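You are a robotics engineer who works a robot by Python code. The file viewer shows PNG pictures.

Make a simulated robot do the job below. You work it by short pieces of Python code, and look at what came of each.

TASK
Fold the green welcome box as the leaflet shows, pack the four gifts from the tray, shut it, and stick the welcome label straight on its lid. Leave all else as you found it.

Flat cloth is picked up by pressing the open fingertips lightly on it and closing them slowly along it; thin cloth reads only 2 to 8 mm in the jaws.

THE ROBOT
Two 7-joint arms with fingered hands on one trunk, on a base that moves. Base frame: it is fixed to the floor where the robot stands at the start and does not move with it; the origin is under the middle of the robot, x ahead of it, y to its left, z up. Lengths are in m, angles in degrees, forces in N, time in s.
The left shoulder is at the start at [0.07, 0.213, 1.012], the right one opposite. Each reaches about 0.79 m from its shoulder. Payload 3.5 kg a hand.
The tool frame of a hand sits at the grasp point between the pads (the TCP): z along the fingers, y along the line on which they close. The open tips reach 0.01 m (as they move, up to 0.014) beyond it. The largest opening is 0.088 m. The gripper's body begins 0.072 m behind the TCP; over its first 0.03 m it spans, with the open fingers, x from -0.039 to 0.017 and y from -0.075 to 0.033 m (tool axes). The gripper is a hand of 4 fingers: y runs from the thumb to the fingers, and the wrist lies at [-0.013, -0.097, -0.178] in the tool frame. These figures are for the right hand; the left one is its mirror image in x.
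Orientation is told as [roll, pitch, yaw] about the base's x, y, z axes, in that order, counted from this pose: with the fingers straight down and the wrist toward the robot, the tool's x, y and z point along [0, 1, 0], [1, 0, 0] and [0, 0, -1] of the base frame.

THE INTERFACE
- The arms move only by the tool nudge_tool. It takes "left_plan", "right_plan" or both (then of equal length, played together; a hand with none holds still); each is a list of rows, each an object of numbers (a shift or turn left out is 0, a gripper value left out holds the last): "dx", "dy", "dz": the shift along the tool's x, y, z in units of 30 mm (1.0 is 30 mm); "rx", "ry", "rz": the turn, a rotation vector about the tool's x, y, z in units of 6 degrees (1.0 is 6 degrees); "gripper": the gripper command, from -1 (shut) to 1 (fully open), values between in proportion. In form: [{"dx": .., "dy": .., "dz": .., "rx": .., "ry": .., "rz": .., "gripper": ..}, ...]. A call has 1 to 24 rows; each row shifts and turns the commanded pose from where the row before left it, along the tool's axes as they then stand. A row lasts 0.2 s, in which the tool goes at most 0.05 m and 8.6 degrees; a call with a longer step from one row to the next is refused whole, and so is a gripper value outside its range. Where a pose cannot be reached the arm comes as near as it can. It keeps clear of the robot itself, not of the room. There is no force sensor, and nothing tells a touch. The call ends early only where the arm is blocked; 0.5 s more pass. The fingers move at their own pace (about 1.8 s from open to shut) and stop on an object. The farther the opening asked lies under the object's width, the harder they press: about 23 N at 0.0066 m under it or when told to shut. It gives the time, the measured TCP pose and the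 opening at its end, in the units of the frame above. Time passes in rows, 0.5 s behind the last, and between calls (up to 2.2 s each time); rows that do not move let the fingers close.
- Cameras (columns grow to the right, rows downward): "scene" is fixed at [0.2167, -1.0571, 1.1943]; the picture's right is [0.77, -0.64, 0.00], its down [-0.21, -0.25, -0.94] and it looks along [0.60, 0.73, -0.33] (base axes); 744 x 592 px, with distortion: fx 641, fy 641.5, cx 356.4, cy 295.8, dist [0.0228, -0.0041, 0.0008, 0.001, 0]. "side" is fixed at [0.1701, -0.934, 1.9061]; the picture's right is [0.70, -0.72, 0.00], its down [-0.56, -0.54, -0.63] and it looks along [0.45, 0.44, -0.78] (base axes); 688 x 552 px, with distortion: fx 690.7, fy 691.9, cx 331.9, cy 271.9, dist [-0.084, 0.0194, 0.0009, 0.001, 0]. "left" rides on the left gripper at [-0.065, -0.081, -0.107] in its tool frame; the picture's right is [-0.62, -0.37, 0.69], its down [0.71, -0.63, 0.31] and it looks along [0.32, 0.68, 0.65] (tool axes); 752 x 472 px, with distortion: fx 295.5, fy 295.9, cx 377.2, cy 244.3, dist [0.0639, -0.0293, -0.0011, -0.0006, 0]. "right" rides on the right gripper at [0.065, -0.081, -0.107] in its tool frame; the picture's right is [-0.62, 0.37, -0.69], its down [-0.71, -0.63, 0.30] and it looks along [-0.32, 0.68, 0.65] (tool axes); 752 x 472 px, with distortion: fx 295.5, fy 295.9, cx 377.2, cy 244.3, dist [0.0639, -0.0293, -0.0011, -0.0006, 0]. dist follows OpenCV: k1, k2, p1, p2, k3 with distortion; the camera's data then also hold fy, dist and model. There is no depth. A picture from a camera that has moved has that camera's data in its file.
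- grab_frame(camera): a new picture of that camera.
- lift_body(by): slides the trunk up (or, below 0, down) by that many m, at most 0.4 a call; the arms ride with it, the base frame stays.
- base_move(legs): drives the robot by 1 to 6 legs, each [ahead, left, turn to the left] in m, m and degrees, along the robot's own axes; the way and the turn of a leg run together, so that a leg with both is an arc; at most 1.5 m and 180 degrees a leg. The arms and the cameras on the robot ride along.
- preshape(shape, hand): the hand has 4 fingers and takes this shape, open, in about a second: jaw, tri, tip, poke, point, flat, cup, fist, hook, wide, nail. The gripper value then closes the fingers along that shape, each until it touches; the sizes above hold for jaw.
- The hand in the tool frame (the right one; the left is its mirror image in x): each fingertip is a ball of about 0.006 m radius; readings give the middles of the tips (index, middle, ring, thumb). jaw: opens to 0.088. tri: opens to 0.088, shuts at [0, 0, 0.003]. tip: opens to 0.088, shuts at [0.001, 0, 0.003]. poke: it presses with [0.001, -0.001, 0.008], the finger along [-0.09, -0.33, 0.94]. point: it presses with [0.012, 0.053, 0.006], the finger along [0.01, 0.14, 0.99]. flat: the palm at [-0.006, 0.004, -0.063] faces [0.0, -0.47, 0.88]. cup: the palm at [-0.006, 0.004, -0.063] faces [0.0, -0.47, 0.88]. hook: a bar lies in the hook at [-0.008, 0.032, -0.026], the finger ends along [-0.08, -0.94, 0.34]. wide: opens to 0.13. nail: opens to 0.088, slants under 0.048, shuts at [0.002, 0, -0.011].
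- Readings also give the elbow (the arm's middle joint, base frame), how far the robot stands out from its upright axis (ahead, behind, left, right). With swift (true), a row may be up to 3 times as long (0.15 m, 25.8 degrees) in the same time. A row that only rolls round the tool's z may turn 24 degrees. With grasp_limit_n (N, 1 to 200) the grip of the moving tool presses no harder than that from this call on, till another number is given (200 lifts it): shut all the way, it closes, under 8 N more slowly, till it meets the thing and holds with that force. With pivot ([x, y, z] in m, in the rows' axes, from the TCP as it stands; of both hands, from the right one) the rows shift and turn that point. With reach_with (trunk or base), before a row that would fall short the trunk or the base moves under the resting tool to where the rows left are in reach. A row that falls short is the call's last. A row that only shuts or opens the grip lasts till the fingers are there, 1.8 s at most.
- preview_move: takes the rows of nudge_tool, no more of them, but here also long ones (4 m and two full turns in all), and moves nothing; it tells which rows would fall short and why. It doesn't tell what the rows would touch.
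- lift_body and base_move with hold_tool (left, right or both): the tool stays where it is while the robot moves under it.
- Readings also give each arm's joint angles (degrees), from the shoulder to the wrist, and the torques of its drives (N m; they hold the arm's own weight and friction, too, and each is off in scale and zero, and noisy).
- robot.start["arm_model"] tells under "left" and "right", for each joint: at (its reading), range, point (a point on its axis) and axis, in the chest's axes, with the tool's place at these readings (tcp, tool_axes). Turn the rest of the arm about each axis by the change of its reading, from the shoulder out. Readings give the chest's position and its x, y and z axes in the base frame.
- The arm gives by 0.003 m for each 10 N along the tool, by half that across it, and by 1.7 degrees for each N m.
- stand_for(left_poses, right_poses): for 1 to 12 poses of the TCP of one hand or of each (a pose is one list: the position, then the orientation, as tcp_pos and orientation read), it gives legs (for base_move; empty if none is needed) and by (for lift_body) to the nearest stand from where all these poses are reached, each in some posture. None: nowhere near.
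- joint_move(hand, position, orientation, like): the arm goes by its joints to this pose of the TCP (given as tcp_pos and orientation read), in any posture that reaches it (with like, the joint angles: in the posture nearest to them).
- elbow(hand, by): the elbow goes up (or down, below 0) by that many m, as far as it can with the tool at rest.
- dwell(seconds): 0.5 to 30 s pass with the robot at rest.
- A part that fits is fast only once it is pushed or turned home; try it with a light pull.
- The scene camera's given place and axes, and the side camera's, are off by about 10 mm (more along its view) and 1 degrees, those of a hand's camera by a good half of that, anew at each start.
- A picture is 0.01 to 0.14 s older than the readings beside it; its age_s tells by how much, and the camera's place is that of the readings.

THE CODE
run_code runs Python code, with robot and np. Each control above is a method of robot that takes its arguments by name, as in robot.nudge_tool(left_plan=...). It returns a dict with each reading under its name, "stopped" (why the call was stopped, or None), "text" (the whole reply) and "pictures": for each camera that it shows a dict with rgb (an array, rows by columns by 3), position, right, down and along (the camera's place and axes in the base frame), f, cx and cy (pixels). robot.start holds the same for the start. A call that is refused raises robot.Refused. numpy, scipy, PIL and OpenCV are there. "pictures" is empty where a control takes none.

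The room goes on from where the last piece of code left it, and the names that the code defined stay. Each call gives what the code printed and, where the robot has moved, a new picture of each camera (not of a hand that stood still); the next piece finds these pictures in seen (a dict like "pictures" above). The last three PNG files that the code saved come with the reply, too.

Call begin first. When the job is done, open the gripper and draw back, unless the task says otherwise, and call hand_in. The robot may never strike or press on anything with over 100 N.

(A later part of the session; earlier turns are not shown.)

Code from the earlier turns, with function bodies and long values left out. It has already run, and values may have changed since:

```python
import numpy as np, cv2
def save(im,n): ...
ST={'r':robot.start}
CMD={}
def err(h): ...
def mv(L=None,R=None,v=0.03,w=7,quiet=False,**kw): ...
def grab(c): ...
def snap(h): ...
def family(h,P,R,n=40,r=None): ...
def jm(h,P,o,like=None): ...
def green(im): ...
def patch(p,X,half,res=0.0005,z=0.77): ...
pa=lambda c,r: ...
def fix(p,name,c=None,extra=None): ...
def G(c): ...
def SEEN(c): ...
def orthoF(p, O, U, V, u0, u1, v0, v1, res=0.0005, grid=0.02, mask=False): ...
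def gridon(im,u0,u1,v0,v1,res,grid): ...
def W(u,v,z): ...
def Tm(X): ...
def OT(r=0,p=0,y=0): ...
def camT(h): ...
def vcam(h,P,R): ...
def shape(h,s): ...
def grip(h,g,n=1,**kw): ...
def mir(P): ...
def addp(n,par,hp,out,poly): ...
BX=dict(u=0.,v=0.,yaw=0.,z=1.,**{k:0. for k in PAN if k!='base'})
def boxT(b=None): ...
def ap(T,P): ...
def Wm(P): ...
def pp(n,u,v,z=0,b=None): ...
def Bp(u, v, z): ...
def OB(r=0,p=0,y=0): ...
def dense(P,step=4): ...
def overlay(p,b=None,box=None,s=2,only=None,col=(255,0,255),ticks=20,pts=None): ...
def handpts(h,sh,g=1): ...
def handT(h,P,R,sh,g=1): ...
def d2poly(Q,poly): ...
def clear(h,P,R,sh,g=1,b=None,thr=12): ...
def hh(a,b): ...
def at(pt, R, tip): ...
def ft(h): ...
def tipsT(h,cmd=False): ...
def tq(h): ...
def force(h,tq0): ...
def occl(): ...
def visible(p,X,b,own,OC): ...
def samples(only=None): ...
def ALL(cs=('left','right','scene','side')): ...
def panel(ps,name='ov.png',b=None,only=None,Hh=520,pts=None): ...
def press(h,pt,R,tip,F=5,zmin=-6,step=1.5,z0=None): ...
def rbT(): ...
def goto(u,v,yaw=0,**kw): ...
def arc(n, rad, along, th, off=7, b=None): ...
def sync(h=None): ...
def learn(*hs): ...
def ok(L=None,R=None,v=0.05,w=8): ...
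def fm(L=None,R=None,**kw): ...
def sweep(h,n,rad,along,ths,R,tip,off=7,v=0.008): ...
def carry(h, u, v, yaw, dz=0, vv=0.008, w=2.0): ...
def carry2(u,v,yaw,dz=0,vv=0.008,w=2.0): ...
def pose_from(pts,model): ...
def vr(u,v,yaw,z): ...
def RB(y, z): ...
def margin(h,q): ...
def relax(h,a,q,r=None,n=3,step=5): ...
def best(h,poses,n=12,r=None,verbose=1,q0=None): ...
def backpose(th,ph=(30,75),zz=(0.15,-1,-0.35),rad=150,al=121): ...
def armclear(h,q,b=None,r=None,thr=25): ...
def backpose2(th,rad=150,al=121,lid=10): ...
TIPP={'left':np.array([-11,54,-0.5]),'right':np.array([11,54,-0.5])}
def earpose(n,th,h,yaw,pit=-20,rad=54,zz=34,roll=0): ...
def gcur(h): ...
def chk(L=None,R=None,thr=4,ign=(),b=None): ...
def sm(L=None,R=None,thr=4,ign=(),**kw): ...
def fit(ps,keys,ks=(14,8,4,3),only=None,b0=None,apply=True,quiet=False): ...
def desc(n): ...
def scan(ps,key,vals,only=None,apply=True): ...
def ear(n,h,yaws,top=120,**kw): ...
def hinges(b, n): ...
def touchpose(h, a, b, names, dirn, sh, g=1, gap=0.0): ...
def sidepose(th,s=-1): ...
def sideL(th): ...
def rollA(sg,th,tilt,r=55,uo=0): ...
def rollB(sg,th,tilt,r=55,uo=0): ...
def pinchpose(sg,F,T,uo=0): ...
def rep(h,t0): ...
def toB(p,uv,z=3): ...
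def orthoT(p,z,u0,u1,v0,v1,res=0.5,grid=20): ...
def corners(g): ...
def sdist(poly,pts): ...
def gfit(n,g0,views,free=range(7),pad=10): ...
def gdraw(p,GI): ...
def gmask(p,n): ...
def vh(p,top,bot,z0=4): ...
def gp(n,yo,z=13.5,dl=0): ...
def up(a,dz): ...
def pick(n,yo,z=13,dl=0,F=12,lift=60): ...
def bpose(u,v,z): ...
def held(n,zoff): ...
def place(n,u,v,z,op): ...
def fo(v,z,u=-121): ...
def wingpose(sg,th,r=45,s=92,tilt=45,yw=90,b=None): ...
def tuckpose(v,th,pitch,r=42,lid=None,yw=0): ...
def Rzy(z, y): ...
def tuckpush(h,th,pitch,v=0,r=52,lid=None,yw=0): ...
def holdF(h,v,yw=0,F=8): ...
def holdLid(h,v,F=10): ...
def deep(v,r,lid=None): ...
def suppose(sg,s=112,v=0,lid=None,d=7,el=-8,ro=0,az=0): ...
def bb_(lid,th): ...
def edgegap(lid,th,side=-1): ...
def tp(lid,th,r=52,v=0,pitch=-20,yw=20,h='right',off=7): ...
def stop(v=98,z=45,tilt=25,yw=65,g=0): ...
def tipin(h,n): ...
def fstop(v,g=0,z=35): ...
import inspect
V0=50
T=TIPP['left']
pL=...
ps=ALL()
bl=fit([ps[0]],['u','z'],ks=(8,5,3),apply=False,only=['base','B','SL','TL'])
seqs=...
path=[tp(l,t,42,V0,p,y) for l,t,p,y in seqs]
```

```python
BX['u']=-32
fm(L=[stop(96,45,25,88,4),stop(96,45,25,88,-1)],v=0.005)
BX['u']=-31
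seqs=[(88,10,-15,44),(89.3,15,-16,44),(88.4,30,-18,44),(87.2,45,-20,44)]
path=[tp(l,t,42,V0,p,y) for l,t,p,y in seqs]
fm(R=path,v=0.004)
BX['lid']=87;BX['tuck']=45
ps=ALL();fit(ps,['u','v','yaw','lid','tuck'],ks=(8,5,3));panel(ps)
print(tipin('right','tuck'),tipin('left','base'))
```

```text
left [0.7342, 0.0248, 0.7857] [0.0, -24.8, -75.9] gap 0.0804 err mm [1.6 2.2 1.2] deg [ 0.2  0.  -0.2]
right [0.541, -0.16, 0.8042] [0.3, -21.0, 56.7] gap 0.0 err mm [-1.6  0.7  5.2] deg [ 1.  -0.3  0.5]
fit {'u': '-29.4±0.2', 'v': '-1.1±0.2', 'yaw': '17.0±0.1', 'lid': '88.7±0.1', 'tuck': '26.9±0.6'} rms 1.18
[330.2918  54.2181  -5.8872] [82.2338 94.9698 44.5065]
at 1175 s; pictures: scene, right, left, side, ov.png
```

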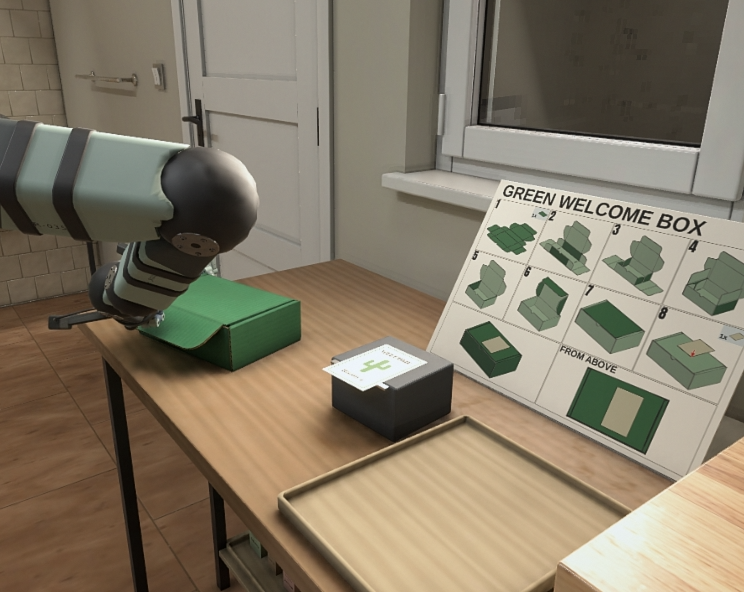

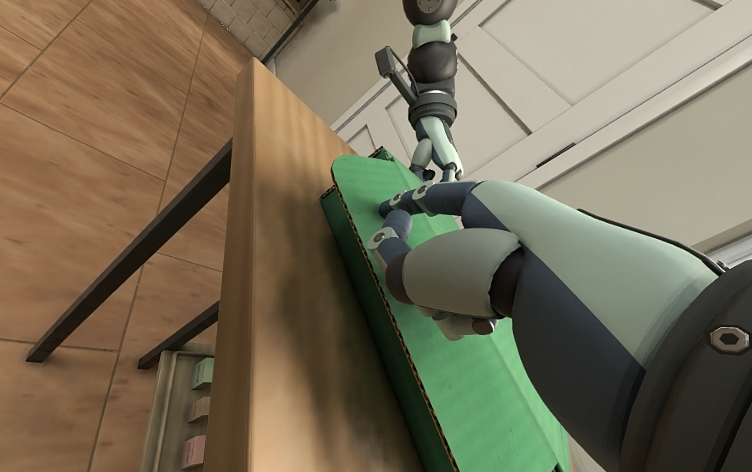

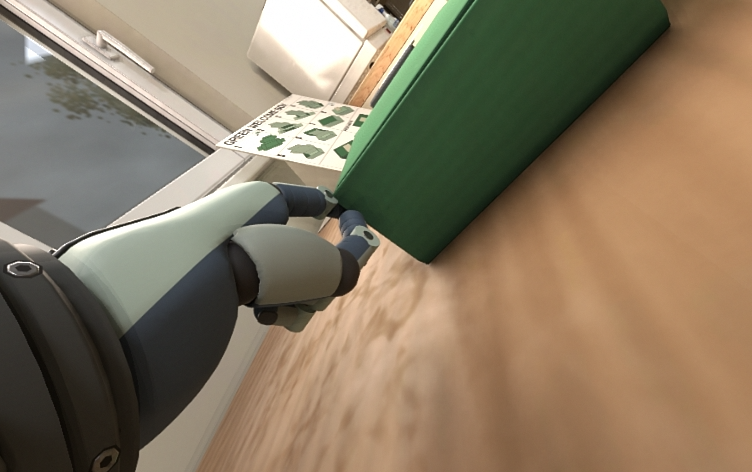

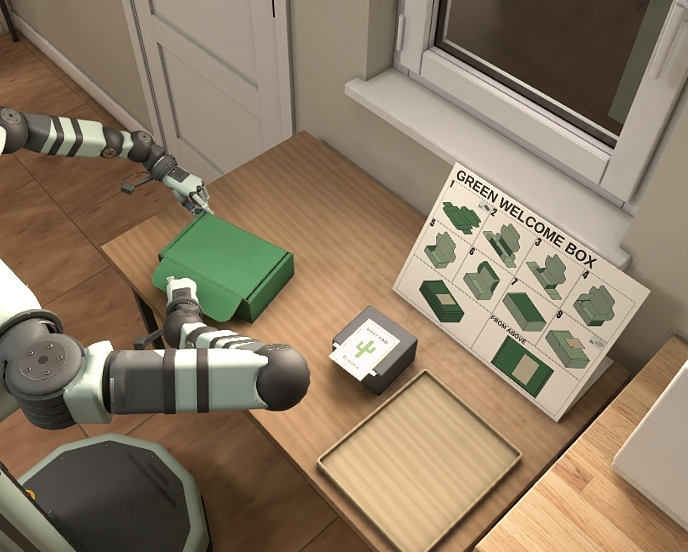

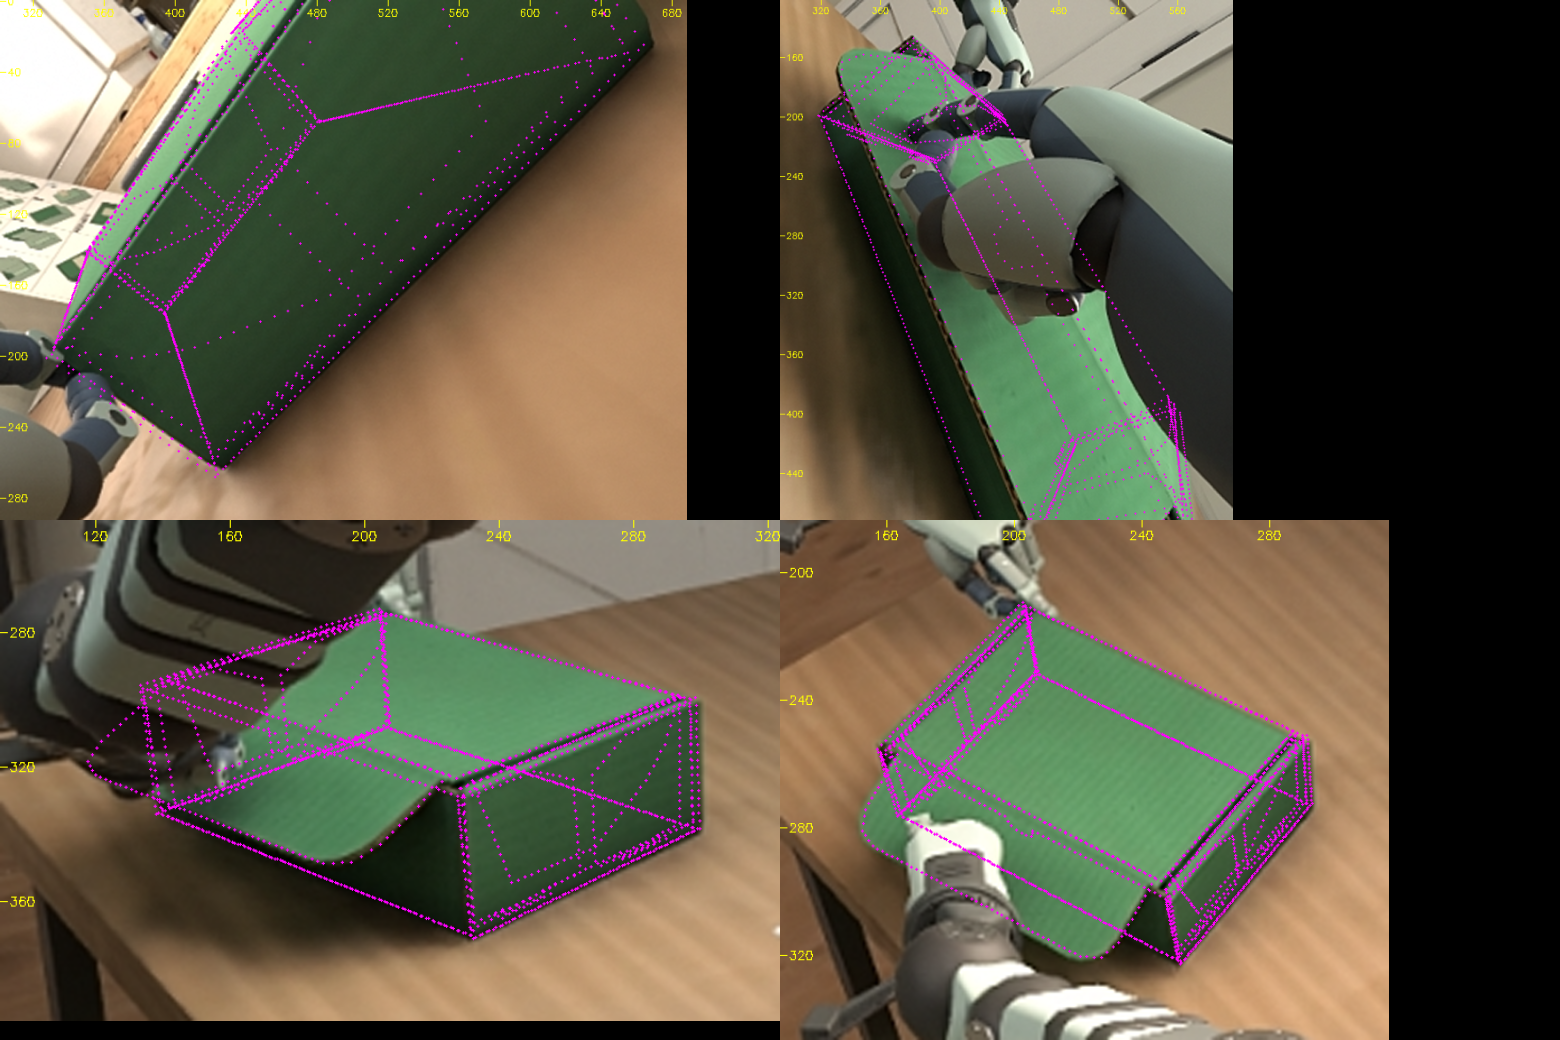

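```python
fit(ps,['u','v','yaw','lid','tuck','pitch','z','F'],ks=(4,3),apply=False)
save(np.hstack([cv2.resize(ps[2]['rgb'][260:380,110:310],None,fx=4,fy=4,interpolation=cv2.INTER_CUBIC),cv2.resize(ps[1]['rgb'][130:250,290:450],None,fx=4,fy=4,interpolation=cv2.INTER_CUBIC)]),'z.png')
t0=tq('right');t0L=tq('left');P0=CMD['right']
for dz in (2,4,6):
    mv(R=up(P0,dz),v=0.002);print(np.round(force('right',t0),1),np.round(force('left',t0L),1),np.round(ap(np.linalg.inv(boxT()['base']),tipsT('right')[0]),1),ST['r']['right_fingertips'][0])
```

```text
fit {'u': '-30.1±0.2', 'v': '-1.7±0.2', 'yaw': '16.6±0.1', 'lid': '89.1±0.1', 'tuck': '25.9±0.6', 'pitch': '0.1±0.1', 'z': '1.6±0.1', 'F': '93.3±0.7'} rms 1.07
right [0.5421, -0.16, 0.805] [0.3, -20.9, 56.8] gap 0.0 err mm [-0.5  0.7  4. ] deg [ 0.9 -0.3  0.6]
[ 2.   6.1 -3.9] [ 1.  -0.8 -1.4] [-108.4   52.3   60.5] [0.0113, 0.0533, -0.0003]
right [0.541, -0.1598, 0.8051] [0.2, -20.7, 56.9] gap 0.0806 err mm [-1.6  0.9  2.1] deg [ 0.7 -0.2  0.6]
[ 1.3  7.6 -5.2] [ 1.4 -1.3 -1.3] [-110.2   52.5   60.5] [0.0115, 0.0526, -0.0006]
right [0.5422, -0.1587, 0.8065] [0.2, -20.6, 56.9] gap 0.0806 err mm [-0.4  2.   1.5] deg [ 0.6 -0.2  0.6]
[ 1.   4.9 -4.2] [ 1.  -1.4 -1.4] [-107.9   52.3   61.2] [0.0102, 0.0523, -0.0001]
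at 1177 s; pictures: scene, right, left, side, z.png
```

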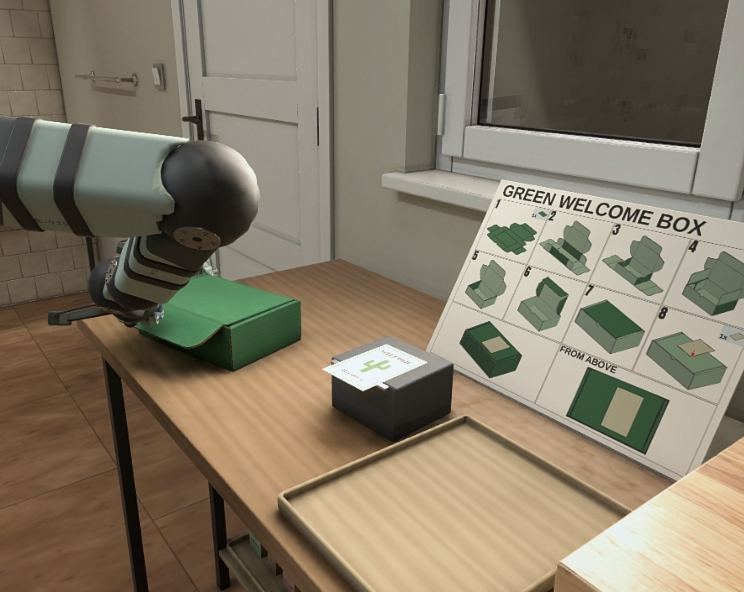

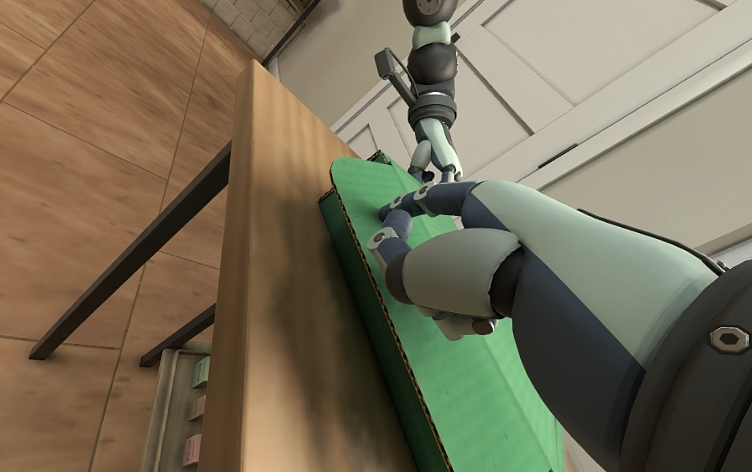

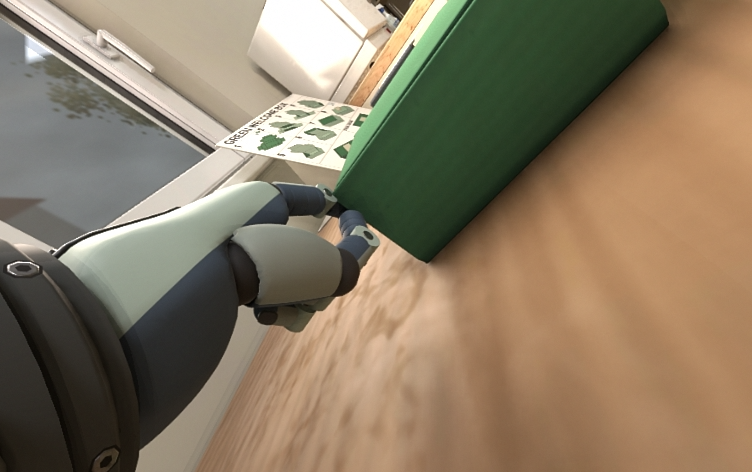

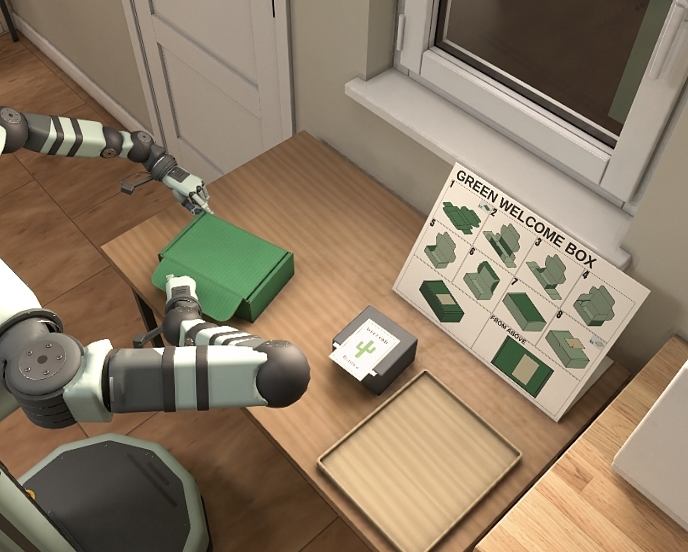

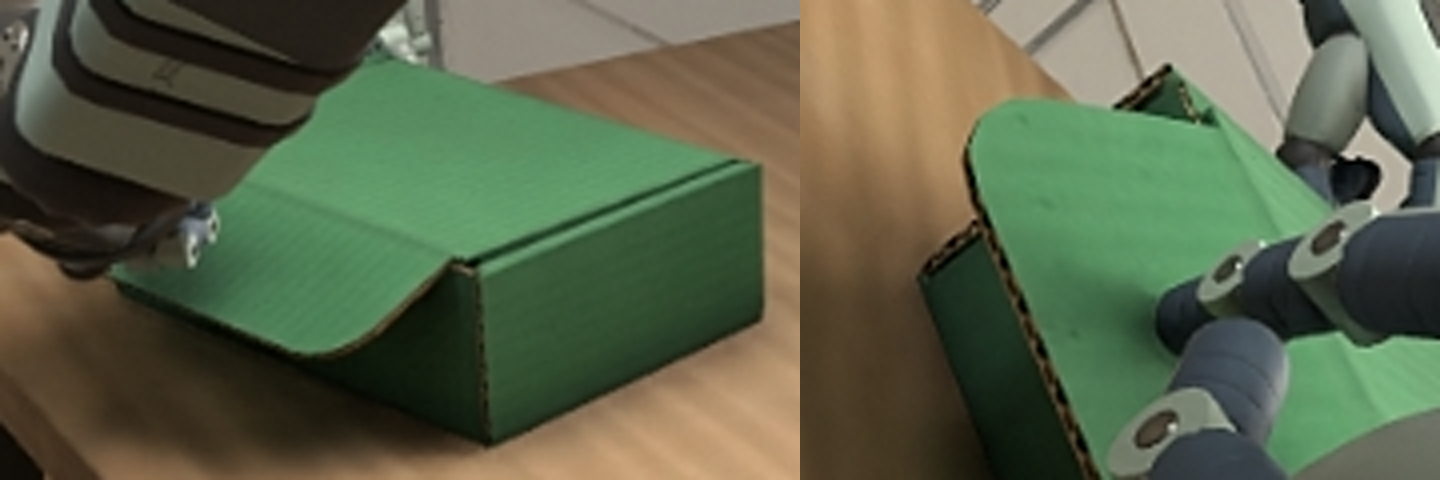

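```python
BIAS=np.array([1.,0,-4.])
def tservo(seq,r=42,v=52,pitch=-22,yw=42,gain=0.6,off=6.5,sp=0.004):
    global BIAS
    for l,t in seq:
        pt=pp('tuck',288.5+r,v,-off,bb_(l,t))
        mv(R=at(pt+BIAS,OB(0,pitch,yw),TIPP['right']),v=sp,quiet=True)
        m=tipsT('right')[0];e=pt-m
        BIAS=BIAS+gain*e;n=np.linalg.norm(BIAS)
        if n>10:BIAS*=10/n
        print(l,t,'tip',np.round(ap(np.linalg.inv(boxT()['base']),m),1),'err',np.round(e,1),'bias',np.round(BIAS,1),'deg',np.round(err('right')[1],1))
BX['u']=-30.5;BX['yaw']=16.7;BX['v']=-1.7
tservo([(88.2,33),(87.5,42),(86.5,52),(85.3,60),(84,66)])
BX['lid']=84;BX['tuck']=64
ps=ALL();fit(ps,['u','v','yaw','lid','tuck'],ks=(8,5,3));panel(ps)
print(tipin('right','tuck'),tipin('left','base'))
```

```text
88.2 33 tip [-108.4   51.9   59.6] err [-1.3 -0.3 -1.1] bias [ 0.2 -0.2 -4.6] deg [ 0.5 -0.3  0.3]
87.5 42 tip [-107.2   51.1   55.3] err [-0.   0.9 -0.6] bias [ 0.2  0.4 -5. ] deg [ 0.7 -0.5  0.2]
86.5 52 tip [-105.    52.3   54.2] err [ 2.   0.2 -2.4] bias [ 1.4  0.5 -6.4] deg [ 1.1 -0.5  0.2]
85.3 60 tip [-103.    51.4   51.5] err [ 3.3  1.6 -0.4] bias [ 3.4  1.5 -6.7] deg [ 1.6 -0.9  0.4]
84 66 tip [-100.3   53.7   50.3] err [ 4.2 -0.5  1.8] bias [ 5.9  1.2 -5.6] deg [ 1.3 -0.7  0.7]
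fit {'u': '-28.2±0.2', 'v': '-0.7±0.2', 'yaw': '17.2±0.1', 'lid': '88.2±0.1', 'tuck': '47.4±1.0'} rms 1.15
[328.0432  54.3711  -5.7676] [79.9556 94.6709 43.3678]
at 1182 s; pictures: scene, right, side, ov.png
```

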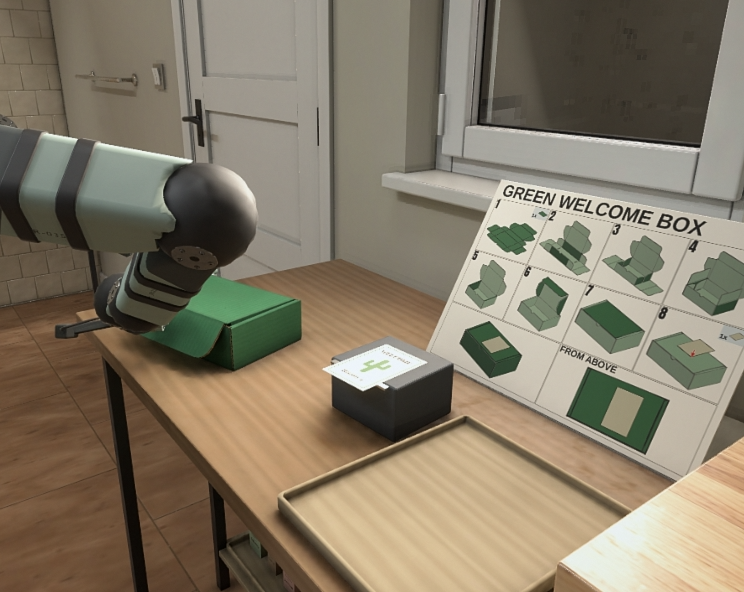

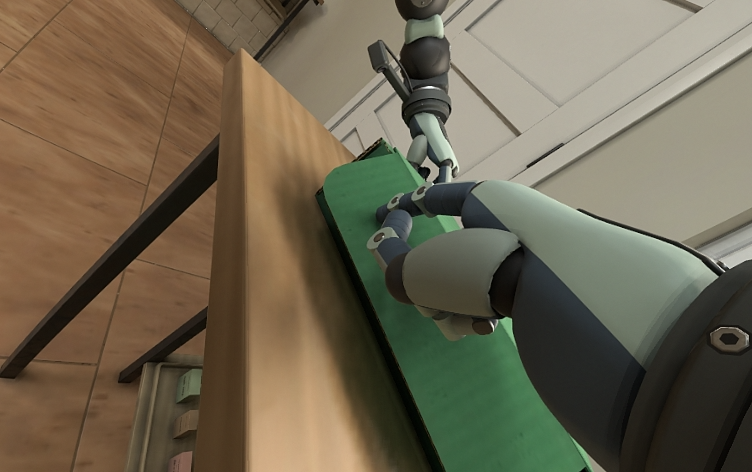

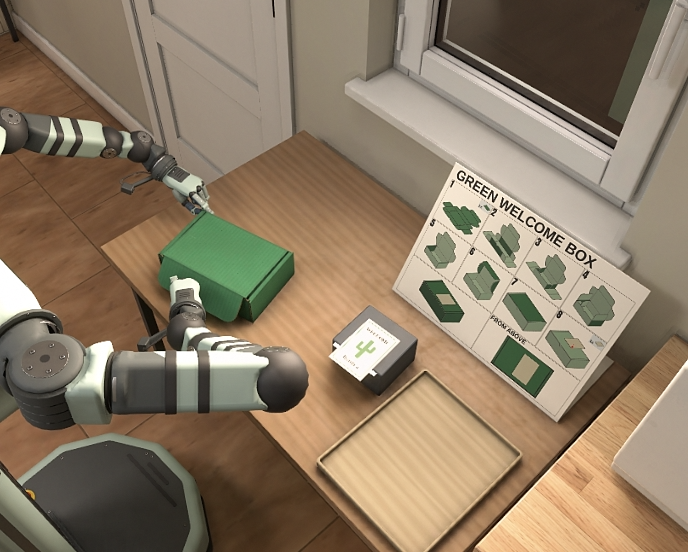

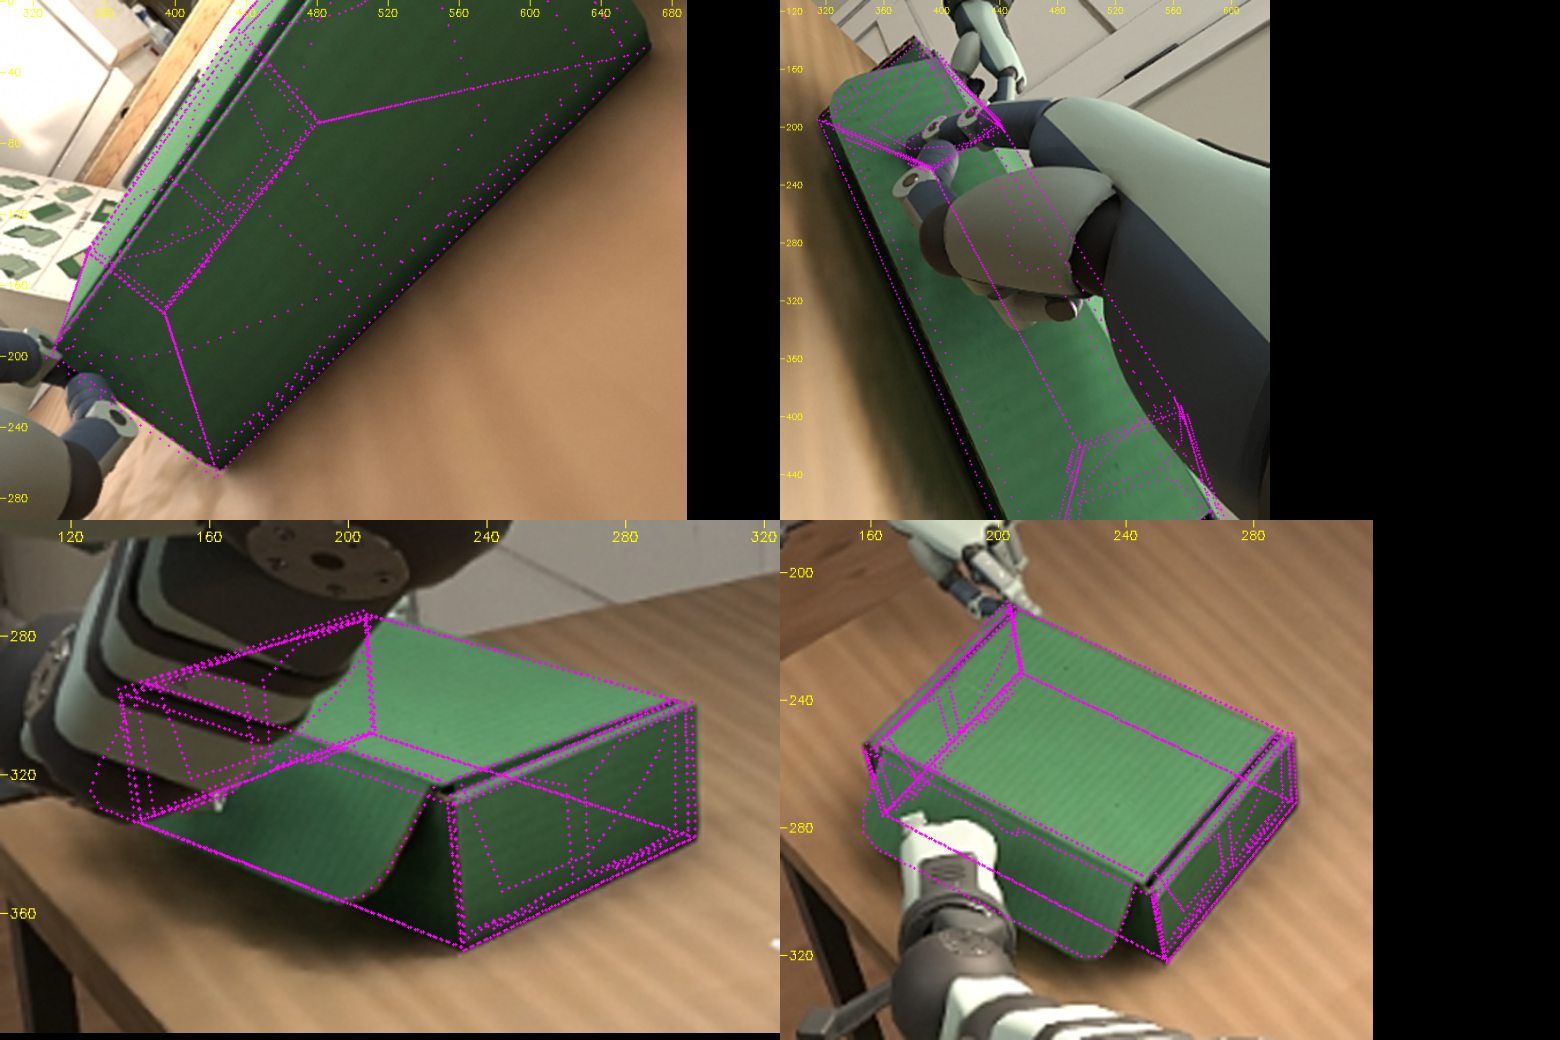

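```python
def tservo(seq,r=42,v=53,pitch=-22,yw=42,gain=0.6,off=6,sp=0.004,lim=14):
    global BIAS
    for l,t in seq:
        pt=pp('tuck',288.5+r,v,-off,bb_(l,t))
        mv(R=at(pt+BIAS,OB(0,pitch,yw),TIPP['right']),v=sp,quiet=True)
        m=tipsT('right')[0];e=pt-m
        BIAS=BIAS+gain*e;n=np.linalg.norm(BIAS)
        if n>lim:BIAS*=lim/n
        print(l,t,'tip',np.round(ap(np.linalg.inv(boxT()['base']),m),1),'err',np.round(e,1),'bias',np.round(BIAS,1),'deg',np.round(err('right')[1],1))
BX['u']=-29
tservo([(85.3,60),(84,66),(82.5,70)],r=40)
BX['lid']=85;BX['tuck']=62
ps=ALL();fit(ps,['u','v','yaw','lid','tuck'],ks=(8,5,3));panel(ps)
print(tipin('right','tuck'),tipin('left','base'))
```

```text
85.3 60 tip [-99.8  53.3  50.3] err [2.  0.3 2.1] bias [ 7.1  1.4 -4.3] deg [ 1.  -0.5  1.1]
84 66 tip [-94.4  51.8  50. ] err [-0.8  1.   3.6] bias [ 6.6  1.9 -2.2] deg [ 0.7 -0.4  1.1]
82.5 70 tip [-92.   52.9  53.3] err [-1.  -0.3  3. ] bias [ 6.   1.8 -0.4] deg [ 0.3 -0.1  1.2]
fit {'u': '-22.4±0.2', 'v': '1.0±0.2', 'yaw': '19.3±0.1', 'lid': '87.8±0.0', 'tuck': '54.2±1.0'} rms 1.1
[322.3332  56.7728  -7.0353] [80.2226 93.2441 44.1104]
at 1184 s; pictures: scene, right, left, side, ov.png
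```

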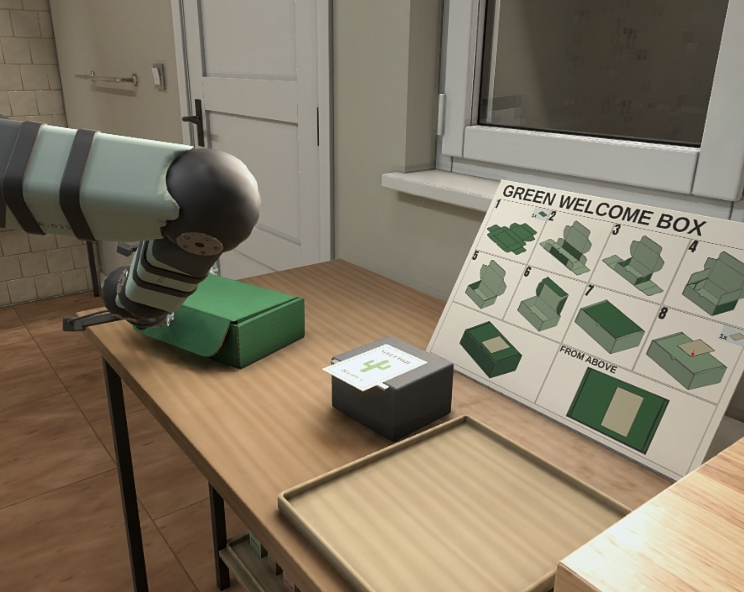

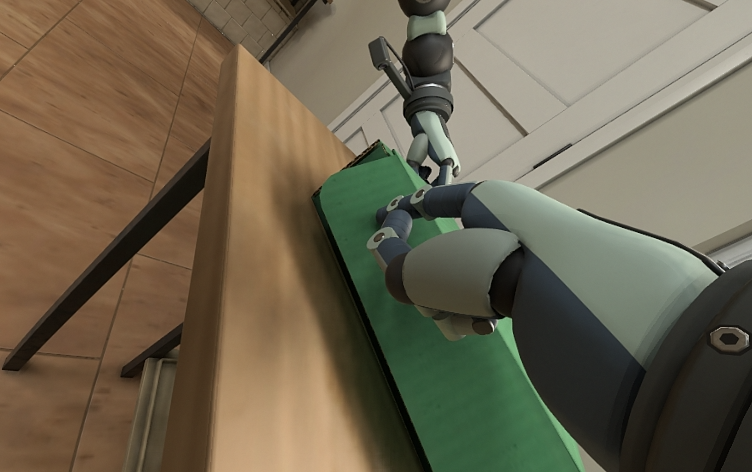

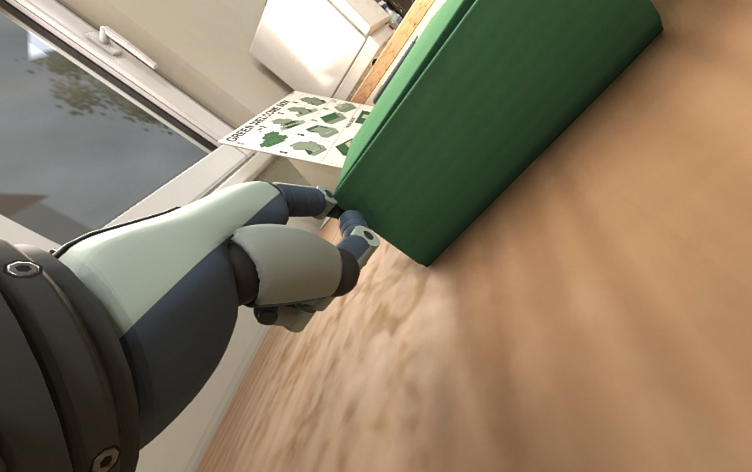

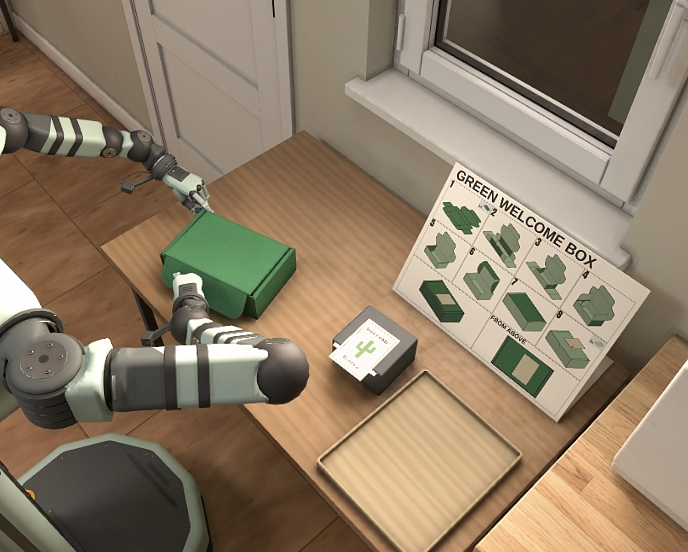

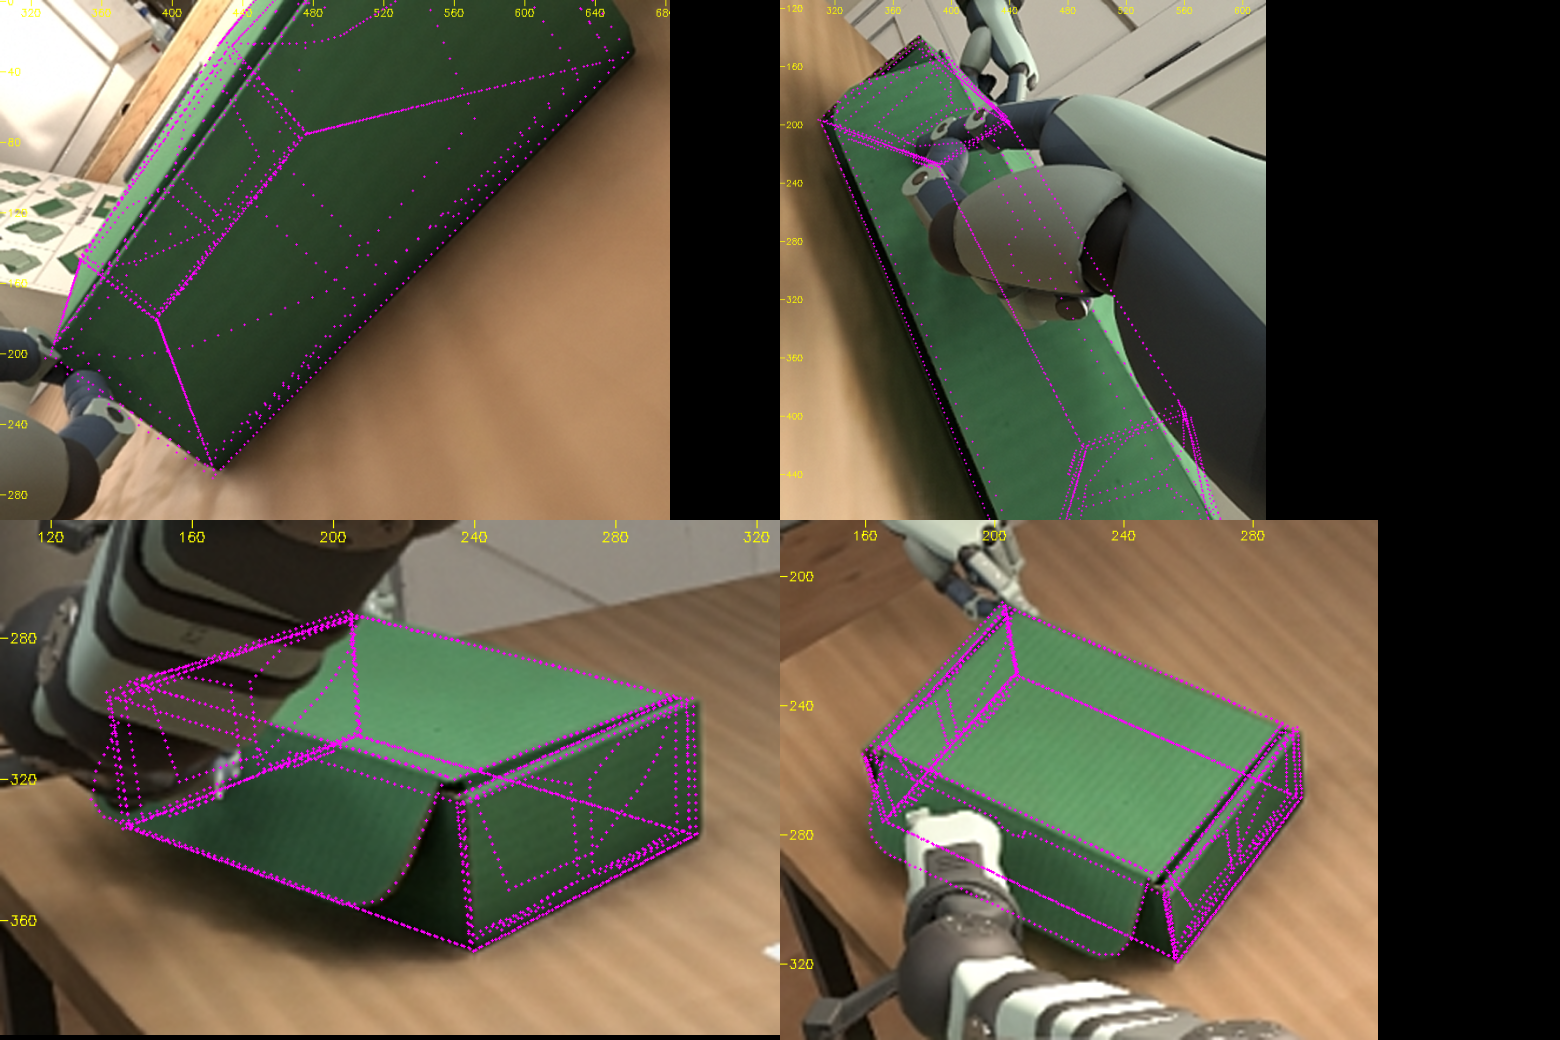

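```python
seqs=[(87.5,48,35),(87,34,38),(80,30,40),(70,29,42),(60,28,44),(50,28,46)]
path=[tp(l,t,r,57,-20 if l>75 else -14,42,off=6) for l,t,r in seqs]
for (l,t,_),p in zip(seqs,path): print(clear('right',*p,'point',gcur('right'),b=bb_(l,t),thr=6))
fm(R=path,v=0.008)
ps=ALL()
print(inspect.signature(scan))
BX['lid']=60;BX['tuck']=28
panel(ps)
```

```text
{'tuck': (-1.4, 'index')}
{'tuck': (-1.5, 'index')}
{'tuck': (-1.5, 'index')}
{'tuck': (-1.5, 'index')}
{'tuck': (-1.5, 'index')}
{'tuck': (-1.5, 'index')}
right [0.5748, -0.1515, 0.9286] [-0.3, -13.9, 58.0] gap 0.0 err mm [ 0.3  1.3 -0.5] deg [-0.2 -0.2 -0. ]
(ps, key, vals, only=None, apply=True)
at 1190 s; pictures: scene, right, side, ov.png
```

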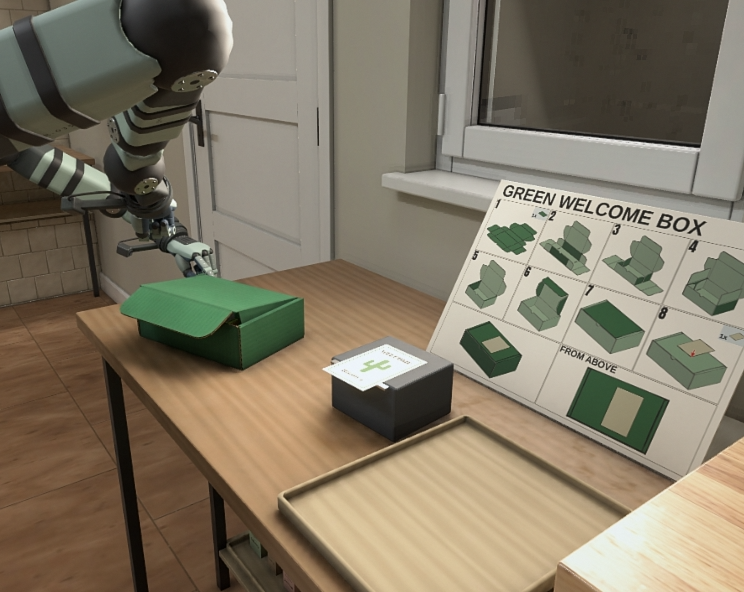

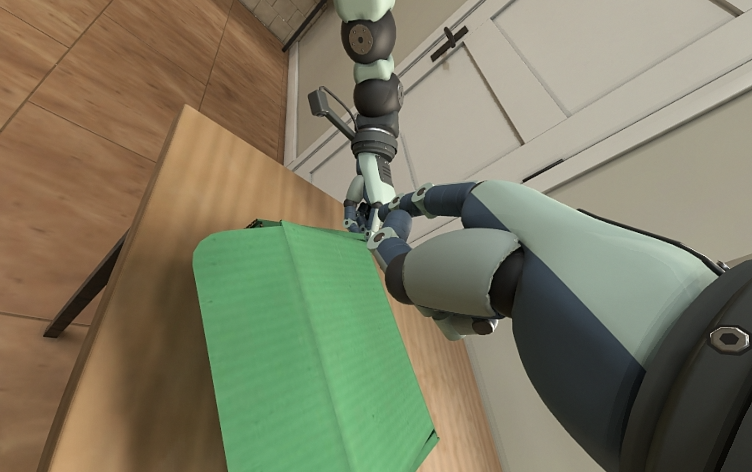

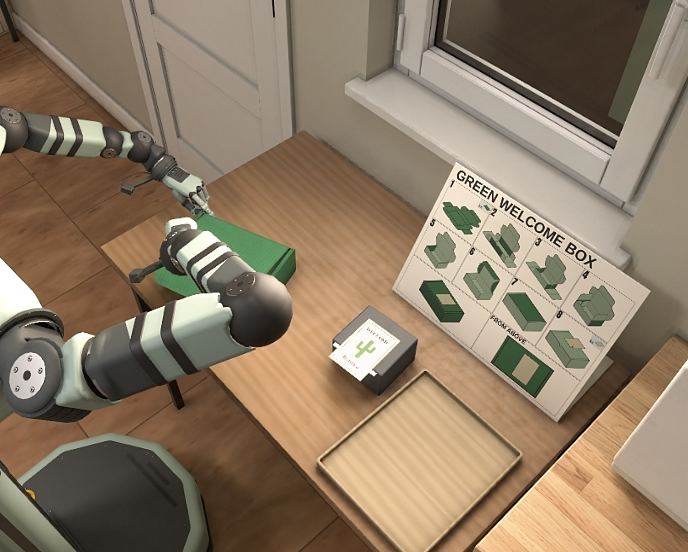

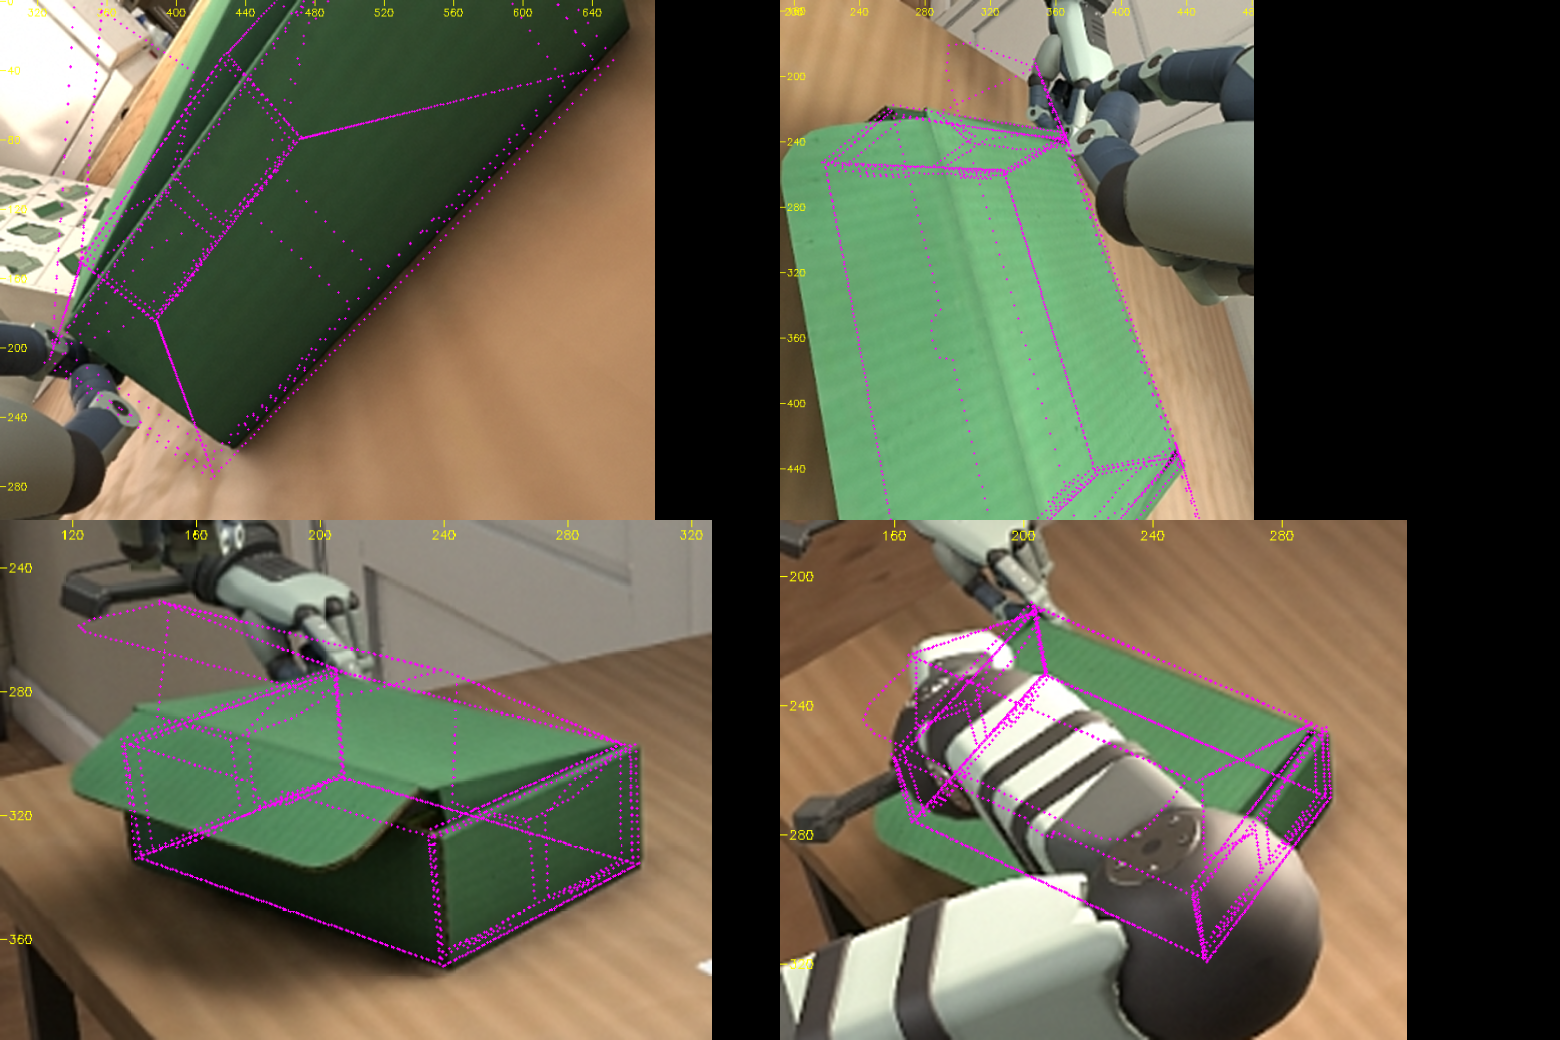

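```python
BX.update(lid=82,tuck=35,u=-25,yaw=21)
fit(ps,['u','v','yaw','lid','tuck'],ks=(8,5,3));panel(ps)
fit(ps[:2],['u','v','yaw','lid','tuck','z'],ks=(5,3),apply=False)
print(tipin('left','base'))
for V in (82,):
  for yw in (25,35):
    seqs=[(70,35),(82,35),(88.3,40),(88,50),(87,62),(85,72),(81,80),(74,88),(64,96),(60,105),(68,104)]
    path=[tp(l,t,50,V,-22,yw,off=6) for l,t in seqs]
    print(V,yw,ok(R=path));best('right',path,q0=ST['r']['right_joint angles'])
    for (l,t),p in zip(seqs,path): print(l,t,clear('right',*p,'point',gcur('right'),b=bb_(l,t),thr=6))
```

```text
fit {'u': '-25.5±0.2', 'v': '-2.8±0.2', 'yaw': '20.7±0.1', 'lid': '81.4±0.1', 'tuck': '34.7±0.6'} rms 0.84
fit {'u': '-27.7±0.3', 'v': '-3.0±0.3', 'yaw': '20.6±0.2', 'lid': '81.9±0.1', 'tuck': '29.6±2.4', 'z': '2.7±0.1'} rms 0.58
[84.0626 93.4876 42.6765]
82 25 True
  right 2 [ 98.  29.  38. 142. -29.  62. -97.] [114.  -8.   9. 130. -50.  60. -67.] 330
70 35 {'tuck': (-1.5, 'index')}
82 35 {'tuck': (-1.5, 'index')}
88.3 40 {'tuck': (-1.5, 'index')}
88 50 {'tuck': (-1.4, 'index')}
87 62 {'tuck': (-1.4, 'index')}
85 72 {'tuck': (-1.3, 'index')}
81 80 {'tuck': (-1.3, 'index')}
74 88 {'F': (2.1, 'index'), 'tuck': (-1.3, 'index')}
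64 96 {'tuck': (-1.3, 'index')}
60 105 {'tuck': (-1.3, 'index')}
68 104 {'F': (1.0, 'index'), 'tuck': (-1.2, 'index')}
82 35 True
  right 5 [106.  33.  34. 139. -23.  45. -93.] [114.  -4.   4. 126. -56.  45. -76.] 381
70 35 {'tuck': (-1.5, 'index')}
82 35 {'tuck': (-1.5, 'index')}
88.3 40 {'tuck': (-1.5, 'index')}
88 50 {'tuck': (-1.4, 'index')}
87 62 {'tuck': (-1.4, 'index')}
85 72 {'tuck': (-1.3, 'index')}
81 80 {'tuck': (-1.3, 'index')}
74 88 {'F': (2.1, 'index'), 'tuck': (-1.3, 'index')}
64 96 {'tuck': (-1.3, 'index')}
60 105 {'tuck': (-1.3, 'index')}
68 104 {'F': (1.0, 'index'), 'tuck': (-1.2, 'index')}
at 1190 s; pictures: scene, side, ov.png
```

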